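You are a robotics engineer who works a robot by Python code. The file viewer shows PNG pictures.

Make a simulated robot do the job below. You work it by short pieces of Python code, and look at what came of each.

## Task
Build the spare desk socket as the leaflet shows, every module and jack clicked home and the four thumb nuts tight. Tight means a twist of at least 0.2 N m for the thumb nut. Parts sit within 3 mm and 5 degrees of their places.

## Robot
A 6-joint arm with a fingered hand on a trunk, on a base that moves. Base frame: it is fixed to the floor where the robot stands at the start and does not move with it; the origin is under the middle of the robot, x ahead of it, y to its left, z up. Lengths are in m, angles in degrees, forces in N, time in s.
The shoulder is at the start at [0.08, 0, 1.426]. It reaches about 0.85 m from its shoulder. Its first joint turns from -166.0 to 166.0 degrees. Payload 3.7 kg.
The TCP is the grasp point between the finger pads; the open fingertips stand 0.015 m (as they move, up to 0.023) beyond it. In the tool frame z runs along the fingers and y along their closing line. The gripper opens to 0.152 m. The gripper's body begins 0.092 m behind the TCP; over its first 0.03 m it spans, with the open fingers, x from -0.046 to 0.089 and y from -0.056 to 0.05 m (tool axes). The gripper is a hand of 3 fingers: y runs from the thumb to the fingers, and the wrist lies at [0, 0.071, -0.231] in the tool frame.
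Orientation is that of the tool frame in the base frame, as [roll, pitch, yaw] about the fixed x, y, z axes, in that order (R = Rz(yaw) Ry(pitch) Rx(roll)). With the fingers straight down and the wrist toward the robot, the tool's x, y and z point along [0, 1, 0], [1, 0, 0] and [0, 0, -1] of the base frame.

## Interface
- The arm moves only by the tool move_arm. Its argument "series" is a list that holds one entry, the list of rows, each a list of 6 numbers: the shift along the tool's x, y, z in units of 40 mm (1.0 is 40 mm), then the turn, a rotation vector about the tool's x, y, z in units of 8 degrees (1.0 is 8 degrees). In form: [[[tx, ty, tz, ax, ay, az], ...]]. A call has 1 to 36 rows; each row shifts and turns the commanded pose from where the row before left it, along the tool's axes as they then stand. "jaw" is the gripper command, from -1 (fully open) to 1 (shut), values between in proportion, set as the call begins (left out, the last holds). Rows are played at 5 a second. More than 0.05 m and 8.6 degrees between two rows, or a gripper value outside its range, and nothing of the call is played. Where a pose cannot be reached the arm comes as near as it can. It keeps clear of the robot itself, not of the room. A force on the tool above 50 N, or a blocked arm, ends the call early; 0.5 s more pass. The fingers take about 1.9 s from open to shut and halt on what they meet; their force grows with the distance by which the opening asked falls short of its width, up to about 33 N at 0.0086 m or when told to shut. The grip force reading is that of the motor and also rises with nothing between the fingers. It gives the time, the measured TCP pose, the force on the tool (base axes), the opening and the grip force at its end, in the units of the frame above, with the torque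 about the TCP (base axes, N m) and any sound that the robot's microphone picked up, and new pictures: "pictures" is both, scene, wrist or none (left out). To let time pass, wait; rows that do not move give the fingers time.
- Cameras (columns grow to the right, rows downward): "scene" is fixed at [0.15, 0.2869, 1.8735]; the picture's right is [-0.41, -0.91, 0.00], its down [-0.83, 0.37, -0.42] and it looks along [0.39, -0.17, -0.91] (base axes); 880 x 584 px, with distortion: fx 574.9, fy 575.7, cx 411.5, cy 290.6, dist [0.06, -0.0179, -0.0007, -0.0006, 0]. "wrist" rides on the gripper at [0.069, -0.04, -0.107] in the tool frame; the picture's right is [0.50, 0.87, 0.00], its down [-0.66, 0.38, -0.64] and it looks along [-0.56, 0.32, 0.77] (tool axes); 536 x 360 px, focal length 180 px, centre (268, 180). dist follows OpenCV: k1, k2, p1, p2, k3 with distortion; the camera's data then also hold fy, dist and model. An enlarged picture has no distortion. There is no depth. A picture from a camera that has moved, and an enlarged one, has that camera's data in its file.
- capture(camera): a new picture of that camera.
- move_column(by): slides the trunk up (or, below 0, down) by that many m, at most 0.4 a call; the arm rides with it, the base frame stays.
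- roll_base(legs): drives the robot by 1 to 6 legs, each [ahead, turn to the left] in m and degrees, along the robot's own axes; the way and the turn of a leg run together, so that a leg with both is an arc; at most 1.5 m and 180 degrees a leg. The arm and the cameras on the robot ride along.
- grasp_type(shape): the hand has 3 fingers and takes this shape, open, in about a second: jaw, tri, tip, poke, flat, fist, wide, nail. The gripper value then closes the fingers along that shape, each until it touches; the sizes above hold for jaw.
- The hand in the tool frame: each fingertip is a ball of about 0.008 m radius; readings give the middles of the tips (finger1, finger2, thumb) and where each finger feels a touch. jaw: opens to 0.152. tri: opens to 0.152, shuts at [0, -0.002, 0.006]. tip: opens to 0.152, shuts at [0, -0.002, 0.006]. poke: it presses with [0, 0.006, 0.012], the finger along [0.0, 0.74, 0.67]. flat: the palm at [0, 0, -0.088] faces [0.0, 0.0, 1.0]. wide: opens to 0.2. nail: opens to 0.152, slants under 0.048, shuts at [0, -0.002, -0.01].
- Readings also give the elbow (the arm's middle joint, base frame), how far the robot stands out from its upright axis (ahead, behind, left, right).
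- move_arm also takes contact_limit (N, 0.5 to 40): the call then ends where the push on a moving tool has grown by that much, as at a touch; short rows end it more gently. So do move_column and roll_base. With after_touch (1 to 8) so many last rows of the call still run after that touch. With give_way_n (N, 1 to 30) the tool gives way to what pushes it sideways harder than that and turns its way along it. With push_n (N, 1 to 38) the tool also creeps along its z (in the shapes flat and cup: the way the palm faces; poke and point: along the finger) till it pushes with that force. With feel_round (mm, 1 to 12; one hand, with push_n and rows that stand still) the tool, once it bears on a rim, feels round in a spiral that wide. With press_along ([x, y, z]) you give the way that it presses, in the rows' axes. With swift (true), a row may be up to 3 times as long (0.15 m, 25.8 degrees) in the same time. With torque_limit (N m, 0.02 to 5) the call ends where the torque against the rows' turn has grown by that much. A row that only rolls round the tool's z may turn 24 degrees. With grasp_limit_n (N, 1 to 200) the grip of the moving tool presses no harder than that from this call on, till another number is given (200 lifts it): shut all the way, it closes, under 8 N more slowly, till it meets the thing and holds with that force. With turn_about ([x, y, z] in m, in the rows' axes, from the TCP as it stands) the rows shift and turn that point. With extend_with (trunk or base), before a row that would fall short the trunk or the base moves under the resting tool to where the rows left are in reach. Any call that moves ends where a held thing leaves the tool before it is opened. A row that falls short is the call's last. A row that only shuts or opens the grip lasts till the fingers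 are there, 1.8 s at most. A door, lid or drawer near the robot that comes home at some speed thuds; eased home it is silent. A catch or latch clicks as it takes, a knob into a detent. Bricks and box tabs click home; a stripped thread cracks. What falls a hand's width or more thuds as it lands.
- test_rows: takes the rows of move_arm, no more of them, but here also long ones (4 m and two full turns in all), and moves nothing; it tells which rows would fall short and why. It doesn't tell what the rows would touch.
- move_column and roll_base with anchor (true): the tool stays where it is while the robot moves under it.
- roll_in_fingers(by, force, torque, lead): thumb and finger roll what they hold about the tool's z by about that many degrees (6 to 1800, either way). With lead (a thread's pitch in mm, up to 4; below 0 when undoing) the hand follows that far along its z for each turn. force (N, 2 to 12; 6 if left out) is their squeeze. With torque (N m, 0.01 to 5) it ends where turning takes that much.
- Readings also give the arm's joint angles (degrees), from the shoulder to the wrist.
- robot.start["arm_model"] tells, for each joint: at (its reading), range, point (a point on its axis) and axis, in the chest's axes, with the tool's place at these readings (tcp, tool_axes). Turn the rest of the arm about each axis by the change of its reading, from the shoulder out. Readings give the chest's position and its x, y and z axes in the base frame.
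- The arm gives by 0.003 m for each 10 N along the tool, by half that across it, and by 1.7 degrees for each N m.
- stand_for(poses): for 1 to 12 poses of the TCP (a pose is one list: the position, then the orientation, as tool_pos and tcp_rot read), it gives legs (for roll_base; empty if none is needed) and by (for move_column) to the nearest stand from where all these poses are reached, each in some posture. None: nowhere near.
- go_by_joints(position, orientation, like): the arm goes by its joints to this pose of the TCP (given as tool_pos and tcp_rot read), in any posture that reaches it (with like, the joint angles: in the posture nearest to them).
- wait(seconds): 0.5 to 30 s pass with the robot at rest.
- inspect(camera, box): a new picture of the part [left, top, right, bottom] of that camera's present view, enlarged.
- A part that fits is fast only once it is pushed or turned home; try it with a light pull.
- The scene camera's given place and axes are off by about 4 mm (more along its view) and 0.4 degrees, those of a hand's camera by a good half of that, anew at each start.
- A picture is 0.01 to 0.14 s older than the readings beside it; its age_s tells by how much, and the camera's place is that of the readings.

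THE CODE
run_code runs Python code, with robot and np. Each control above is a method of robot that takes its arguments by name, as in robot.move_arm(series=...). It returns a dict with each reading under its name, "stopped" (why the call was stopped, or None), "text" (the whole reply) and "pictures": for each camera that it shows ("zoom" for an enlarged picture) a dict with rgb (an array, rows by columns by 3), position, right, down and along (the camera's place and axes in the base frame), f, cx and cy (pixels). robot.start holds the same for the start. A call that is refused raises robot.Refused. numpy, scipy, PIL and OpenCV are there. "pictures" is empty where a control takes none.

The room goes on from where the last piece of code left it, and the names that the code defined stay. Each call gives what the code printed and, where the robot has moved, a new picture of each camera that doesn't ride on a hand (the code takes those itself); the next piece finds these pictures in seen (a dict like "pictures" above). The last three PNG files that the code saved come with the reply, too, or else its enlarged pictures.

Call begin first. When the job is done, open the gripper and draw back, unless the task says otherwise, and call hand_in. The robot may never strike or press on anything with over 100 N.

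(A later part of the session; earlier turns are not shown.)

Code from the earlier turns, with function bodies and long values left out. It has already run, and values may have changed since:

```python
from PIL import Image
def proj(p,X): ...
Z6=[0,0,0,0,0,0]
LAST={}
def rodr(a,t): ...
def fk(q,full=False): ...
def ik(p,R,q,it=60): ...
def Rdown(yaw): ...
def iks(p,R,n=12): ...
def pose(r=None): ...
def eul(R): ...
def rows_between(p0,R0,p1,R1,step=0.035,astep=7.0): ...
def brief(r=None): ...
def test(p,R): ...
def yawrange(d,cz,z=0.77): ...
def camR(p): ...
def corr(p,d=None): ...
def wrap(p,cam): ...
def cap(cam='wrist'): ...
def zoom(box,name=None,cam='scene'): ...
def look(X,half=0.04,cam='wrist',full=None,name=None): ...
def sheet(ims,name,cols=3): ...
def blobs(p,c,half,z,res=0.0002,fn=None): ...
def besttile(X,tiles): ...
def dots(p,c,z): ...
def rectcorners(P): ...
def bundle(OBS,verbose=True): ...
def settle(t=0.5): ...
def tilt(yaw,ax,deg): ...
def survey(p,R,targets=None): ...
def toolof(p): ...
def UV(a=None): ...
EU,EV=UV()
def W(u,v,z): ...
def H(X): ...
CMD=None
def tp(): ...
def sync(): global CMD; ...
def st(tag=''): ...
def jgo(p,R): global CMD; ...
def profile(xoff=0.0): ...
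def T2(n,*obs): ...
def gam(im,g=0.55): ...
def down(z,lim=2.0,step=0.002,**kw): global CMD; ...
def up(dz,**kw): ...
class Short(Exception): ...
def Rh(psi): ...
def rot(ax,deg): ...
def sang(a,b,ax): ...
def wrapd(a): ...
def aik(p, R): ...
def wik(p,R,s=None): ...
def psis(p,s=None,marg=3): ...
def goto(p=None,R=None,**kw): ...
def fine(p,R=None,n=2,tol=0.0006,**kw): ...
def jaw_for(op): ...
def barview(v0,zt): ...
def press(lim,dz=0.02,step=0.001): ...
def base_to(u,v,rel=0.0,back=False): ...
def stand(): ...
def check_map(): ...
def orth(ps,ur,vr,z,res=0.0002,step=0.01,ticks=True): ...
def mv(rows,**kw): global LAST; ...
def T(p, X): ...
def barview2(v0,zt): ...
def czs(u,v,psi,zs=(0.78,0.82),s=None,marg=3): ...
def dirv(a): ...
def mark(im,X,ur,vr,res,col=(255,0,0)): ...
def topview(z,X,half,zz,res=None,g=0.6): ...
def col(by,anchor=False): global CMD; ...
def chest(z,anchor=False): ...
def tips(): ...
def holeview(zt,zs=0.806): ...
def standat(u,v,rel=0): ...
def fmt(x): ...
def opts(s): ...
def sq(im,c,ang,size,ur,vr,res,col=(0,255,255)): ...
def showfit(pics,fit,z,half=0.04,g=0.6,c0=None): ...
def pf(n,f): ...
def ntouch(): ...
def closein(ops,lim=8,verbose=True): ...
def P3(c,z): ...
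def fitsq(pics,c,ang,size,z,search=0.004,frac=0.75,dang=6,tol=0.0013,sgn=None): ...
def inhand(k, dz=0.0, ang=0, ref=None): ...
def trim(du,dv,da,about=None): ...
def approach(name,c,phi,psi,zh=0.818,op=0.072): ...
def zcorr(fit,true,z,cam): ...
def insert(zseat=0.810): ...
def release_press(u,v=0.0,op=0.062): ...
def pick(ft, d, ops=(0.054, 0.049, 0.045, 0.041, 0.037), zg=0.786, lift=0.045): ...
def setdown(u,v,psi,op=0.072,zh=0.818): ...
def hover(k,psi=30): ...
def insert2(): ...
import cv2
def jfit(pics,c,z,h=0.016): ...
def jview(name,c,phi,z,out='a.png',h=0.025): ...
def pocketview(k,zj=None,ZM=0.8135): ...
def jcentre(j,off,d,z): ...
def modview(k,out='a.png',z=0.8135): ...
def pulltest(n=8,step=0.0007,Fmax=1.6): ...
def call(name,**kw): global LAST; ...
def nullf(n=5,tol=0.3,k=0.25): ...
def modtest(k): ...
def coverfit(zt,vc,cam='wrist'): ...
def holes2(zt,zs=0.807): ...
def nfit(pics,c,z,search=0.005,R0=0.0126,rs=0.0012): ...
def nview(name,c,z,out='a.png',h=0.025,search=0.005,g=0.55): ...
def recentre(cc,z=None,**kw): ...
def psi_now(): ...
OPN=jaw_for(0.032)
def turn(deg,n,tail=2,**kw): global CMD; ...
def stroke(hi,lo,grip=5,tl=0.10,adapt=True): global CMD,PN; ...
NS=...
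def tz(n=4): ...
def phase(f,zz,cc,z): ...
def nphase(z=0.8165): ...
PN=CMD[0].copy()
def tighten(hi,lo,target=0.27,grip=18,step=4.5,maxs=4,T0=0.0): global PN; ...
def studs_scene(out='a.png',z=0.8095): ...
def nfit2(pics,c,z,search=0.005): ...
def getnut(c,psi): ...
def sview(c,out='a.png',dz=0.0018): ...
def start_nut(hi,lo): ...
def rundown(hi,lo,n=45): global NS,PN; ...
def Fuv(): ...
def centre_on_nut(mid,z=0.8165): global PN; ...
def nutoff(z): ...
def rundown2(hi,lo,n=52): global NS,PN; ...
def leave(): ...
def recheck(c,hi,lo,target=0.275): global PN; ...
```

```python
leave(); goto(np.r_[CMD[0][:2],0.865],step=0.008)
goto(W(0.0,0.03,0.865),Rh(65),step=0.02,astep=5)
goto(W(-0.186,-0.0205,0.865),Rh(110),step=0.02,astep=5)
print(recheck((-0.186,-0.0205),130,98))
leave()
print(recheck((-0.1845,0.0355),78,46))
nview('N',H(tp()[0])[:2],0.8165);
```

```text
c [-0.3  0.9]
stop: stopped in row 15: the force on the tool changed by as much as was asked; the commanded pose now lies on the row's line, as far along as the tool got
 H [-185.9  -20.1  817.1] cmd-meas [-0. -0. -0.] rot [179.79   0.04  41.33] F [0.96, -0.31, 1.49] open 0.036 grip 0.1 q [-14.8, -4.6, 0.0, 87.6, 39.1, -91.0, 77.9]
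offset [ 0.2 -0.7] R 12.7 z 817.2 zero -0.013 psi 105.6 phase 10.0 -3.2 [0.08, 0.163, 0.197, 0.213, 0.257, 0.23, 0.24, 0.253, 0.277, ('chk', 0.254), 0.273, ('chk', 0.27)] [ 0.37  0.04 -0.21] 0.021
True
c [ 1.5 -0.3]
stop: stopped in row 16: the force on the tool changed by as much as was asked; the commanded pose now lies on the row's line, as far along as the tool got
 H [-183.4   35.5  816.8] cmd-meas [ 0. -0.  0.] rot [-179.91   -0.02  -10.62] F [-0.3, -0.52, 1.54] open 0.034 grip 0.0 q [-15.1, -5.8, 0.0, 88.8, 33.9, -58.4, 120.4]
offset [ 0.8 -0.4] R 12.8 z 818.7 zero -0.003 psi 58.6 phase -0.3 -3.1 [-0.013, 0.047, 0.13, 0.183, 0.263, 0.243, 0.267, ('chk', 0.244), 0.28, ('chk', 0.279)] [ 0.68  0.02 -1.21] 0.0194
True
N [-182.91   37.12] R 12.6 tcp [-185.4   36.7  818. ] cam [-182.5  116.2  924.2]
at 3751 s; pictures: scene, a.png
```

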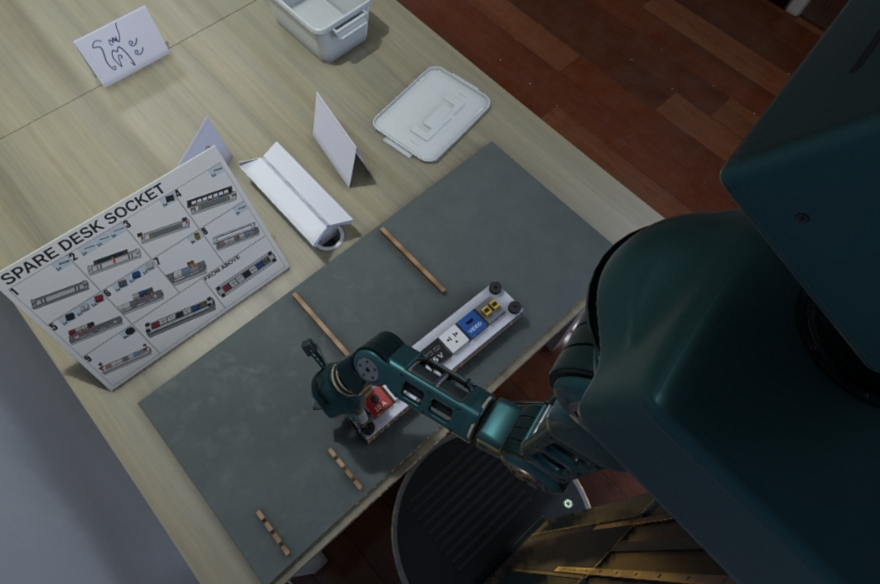

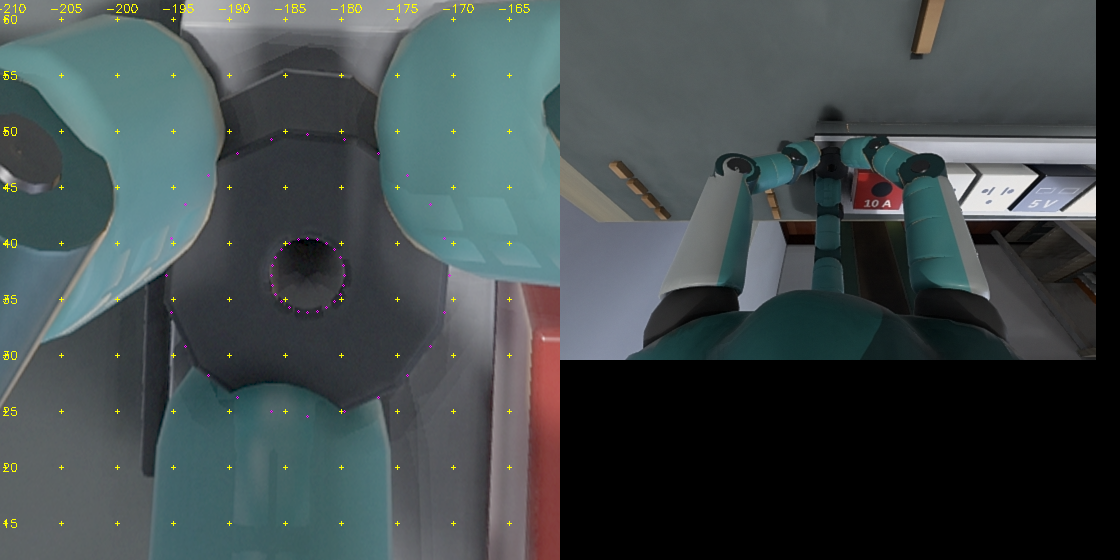

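```python
def nuts_scene(which=range(4)):
    out=[]; s=cap('scene')
    for k in which:
        c=[(-0.186,0.032),(-0.187,-0.025),(0.188,0.028),(0.187,-0.029)][k]
        z_=look(P3(c,0.8165),0.03,cam='scene',full=s); cc,r=nfit([z_],c,0.8165,0.007,0.0127,0.0004); out.append((cc*1e3).round(1).tolist())
    return out
print(nuts_scene([2,3]))
centre_on_nut(62)
mv([Z6]*4,jaw=1,grasp_limit_n=8)
r=goto(CMD[0]-EV*0.0075-EU*0.001,step=0.0007,contact_limit=7); print(r['stopped']); settle(); print(Fuv(),LAST['ft_torque'])
nullf(3,0.8,0.25)
leave(); goto(W(-0.2,0.15,0.90),Rh(62),step=0.015); settle()
print(nuts_scene()); studs_scene('a.png',0.8165)
```

```text
[[189.4, 25.2], [187.6, -31.4]]
offset [2.6 0.2] R 12.8 z 818.8 STOPPED stopped in row 11: the force on the tool changed by as much as was asked; the commanded pose now lies on the row's line, as far along as the tool got
stopped in row 11: the force on the tool changed by as much as was asked; the commanded pose now lies on the row's line, as far along as the tool got
[-1.19  2.97 -0.04] [0.03, -0.01, 0.02]
force uv [-0.77  2.98] 0.24
force uv [-0.78  2.67] -0.07
force uv [0.19 1.15] 0.2
[[-185.4, 35.2], [-187.0, -21.4], [189.4, 25.0], [187.8, -31.4]]
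at 3775 s; pictures: scene, a.png
```

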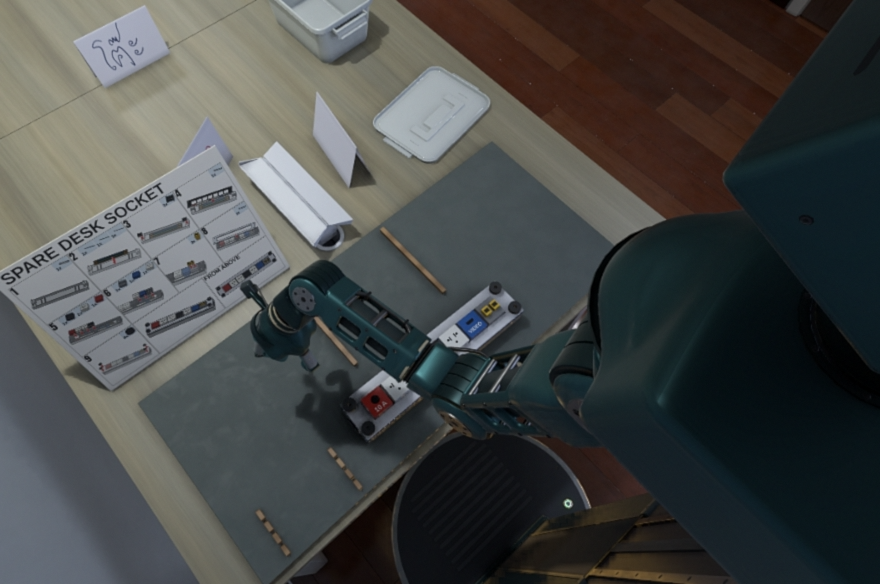

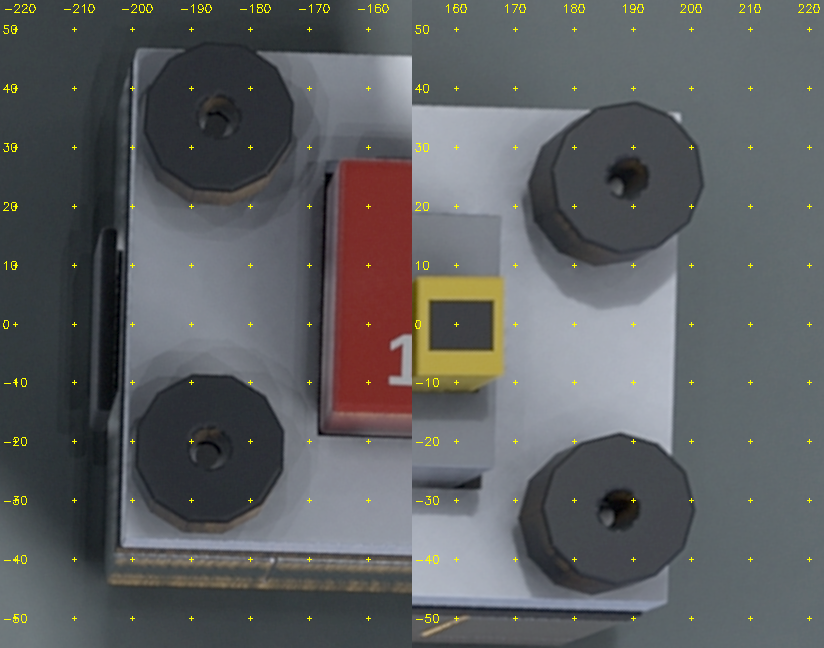

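```python
goto(W(-0.1425,0.0055,0.86),Rh(62),step=0.015); mv([Z6]*4,jaw=0.95,grasp_limit_n=4)
goto(W(-0.1425,0.0055,0.836),step=0.004,contact_limit=2)
r=down(0.823,5,0.0006); print((H(CMD[0])*1e3).round(1))
up(0.035,step=0.008); mv([Z6]*3,jaw=jaw_for(0.11))
ims=[]
goto(W(-0.215,0.006,0.87),Rh(130),step=0.015,astep=5); settle(); f=cap(); z_=look(W(-0.195,0.006,0.79),0.06,full=f); ims+=[gam(f['rgb'],0.8),gam(z_['rgb'],0.6)]
goto(W(-0.05,0.03,0.88),Rh(60),step=0.02,astep=5)
goto(W(0.12,0.0,0.88),Rh(10),step=0.02,astep=5)
goto(W(0.235,-0.004,0.87),Rh(-28),step=0.02,astep=5); settle(); f=cap(); z_=look(W(0.197,-0.004,0.79),0.06,full=f); ims+=[gam(f['rgb'],0.8),gam(z_['rgb'],0.6)]
sheet([cv2.resize(i,None,fx=1.4,fy=1.4) for i in ims],'a.png',2)
```

```text
stop: stopped in row 15: the force on the tool changed by as much as was asked; the commanded pose now lies on the row's line, as far along as the tool got
[-141.7    5.9  829.2]
at 3800 s; pictures: scene, a.png
```

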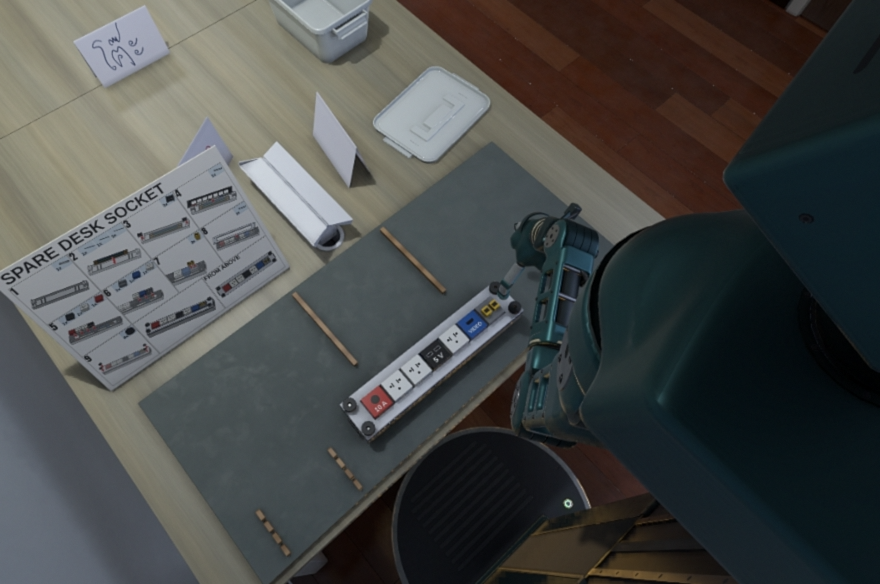

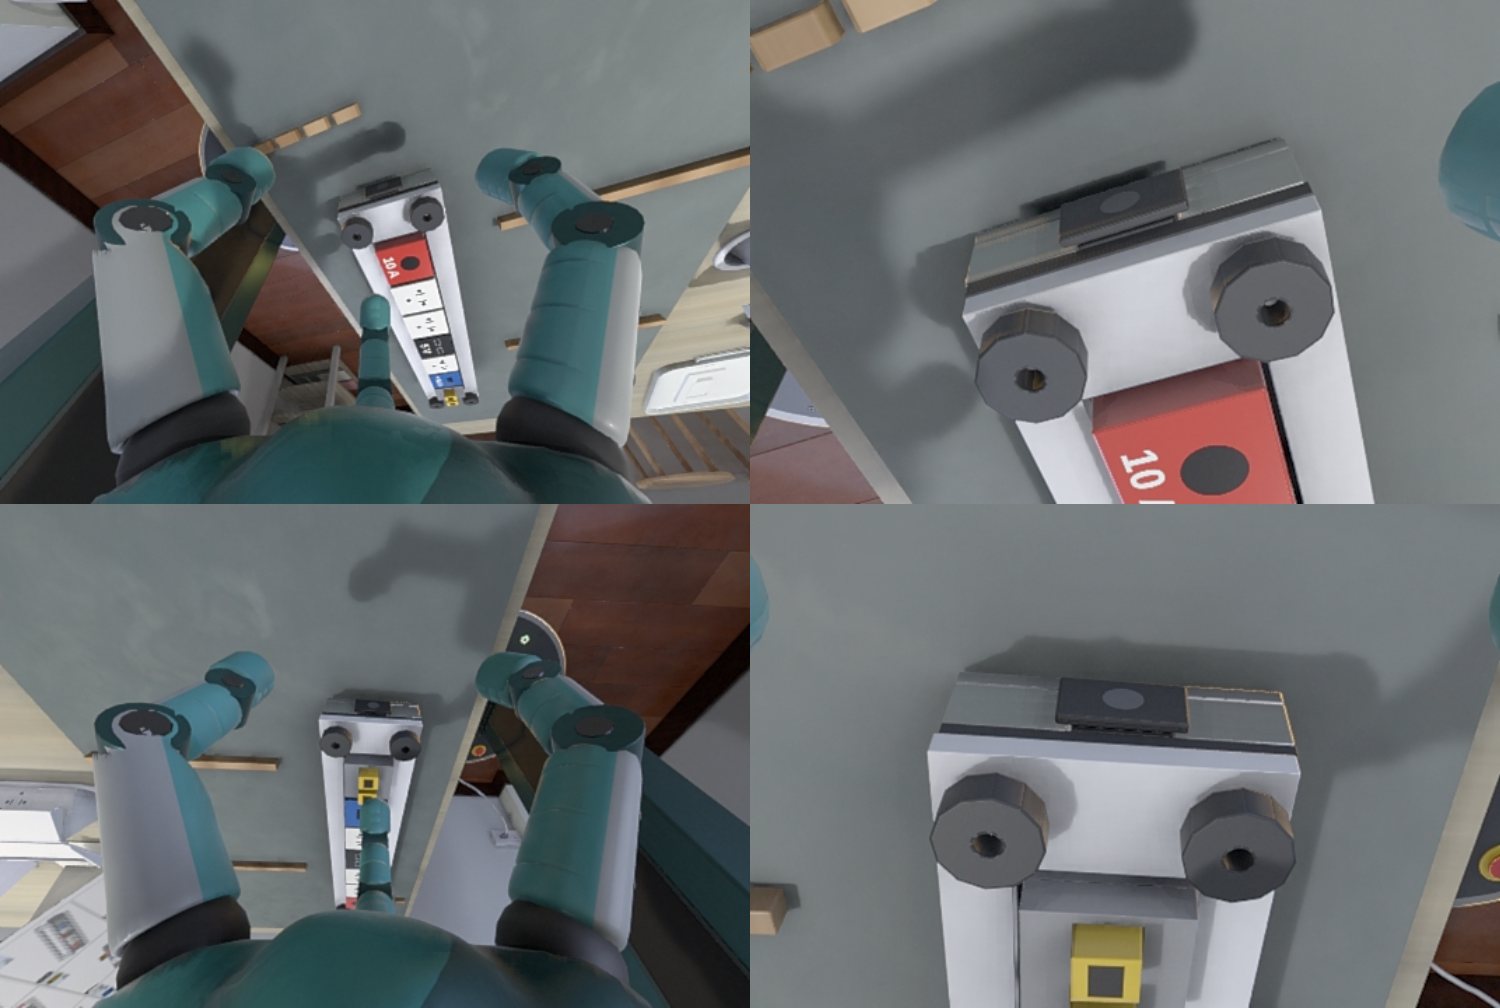

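```python
goto(W(0.24,0.0,0.96),Rh(-10),step=0.02,astep=5)
mv([Z6]*6,jaw=-1,grasp_limit_n=200)
goto(W(0.30,-0.06,1.03),Rh(-20),step=0.02,astep=5); settle(2); st()
s=cap('scene'); zs=[look(W(u,0,0.81),0.06,cam='scene',full=s) for u in (-0.16,-0.055,0.055,0.16)]
im=gam(orth(zs+[s],(-0.23,0.23),(-0.065,0.065),0.8135,0.00032,ticks=False),0.8); Image.fromarray(im).save('a.png')
zoom([195,235,285,305],'b.png','scene');
```

```text
H [ 298.7  -61.1 1027.7] cmd-meas [1.3 1.1 2.3] rot [-179.97    0.46  -92.41] F [0.07, -0.11, -0.03] open 0.1517 grip 0.0 q [69.5, 14.8, 0.0, 110.5, 30.2, -96.4, 141.0]
at 3807 s; pictures: scene, a.png, b.png
```

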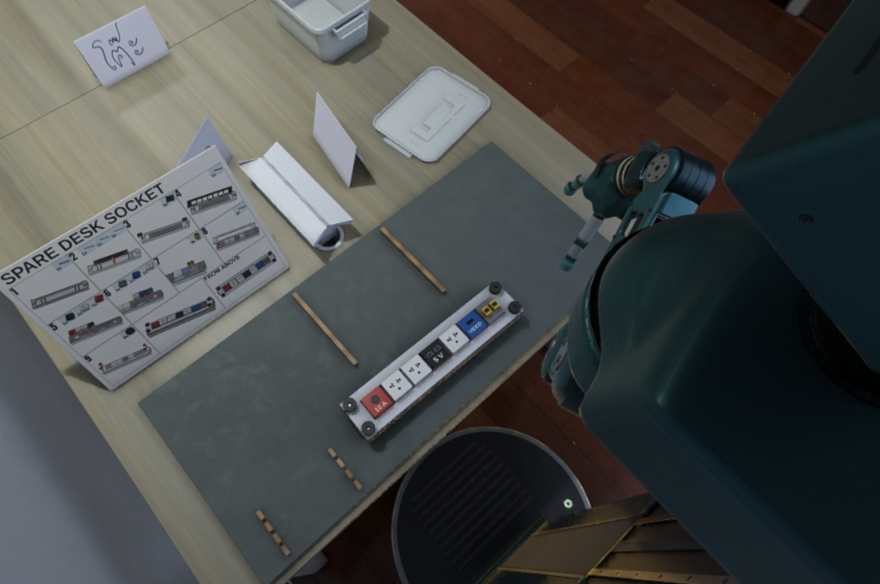

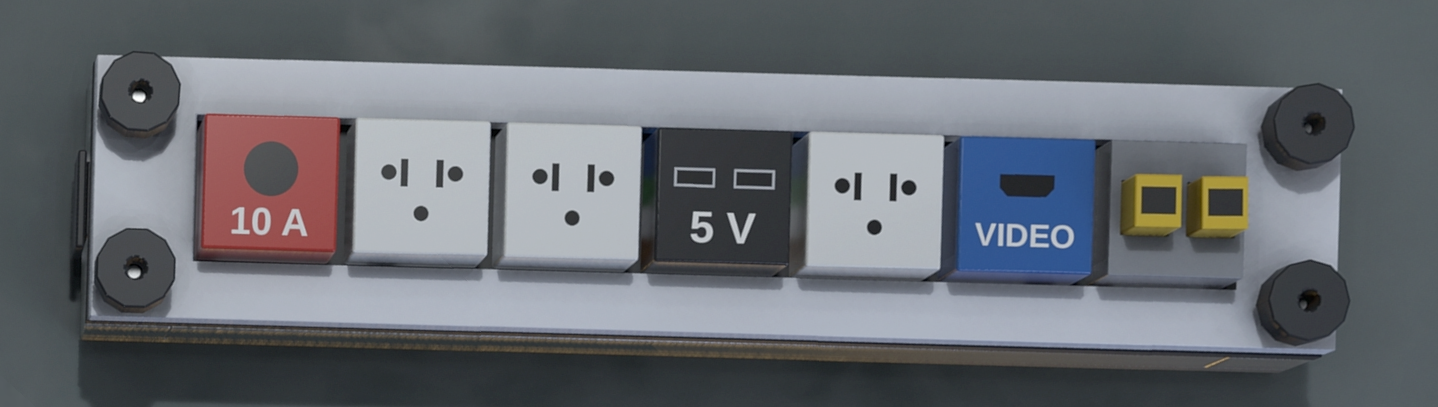

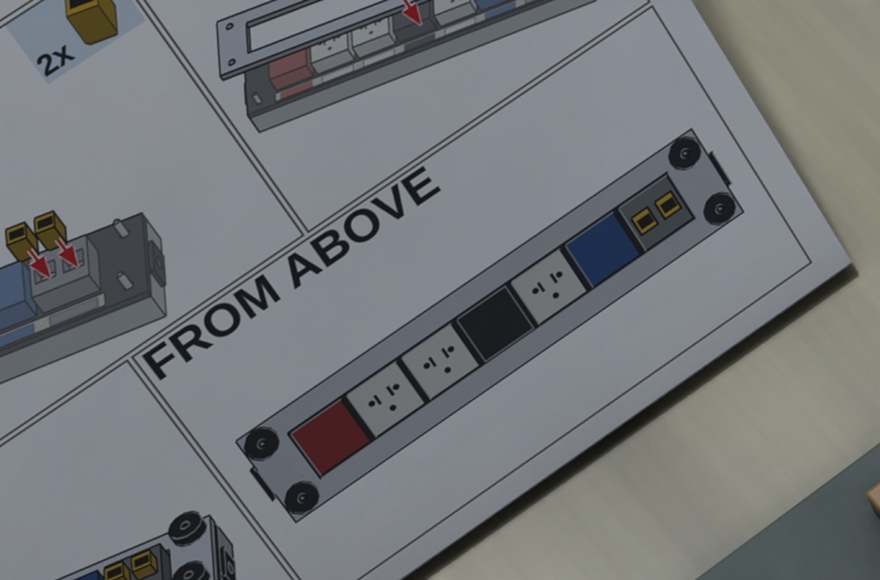

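Request:
hand_in()

```text
Handed in.
```

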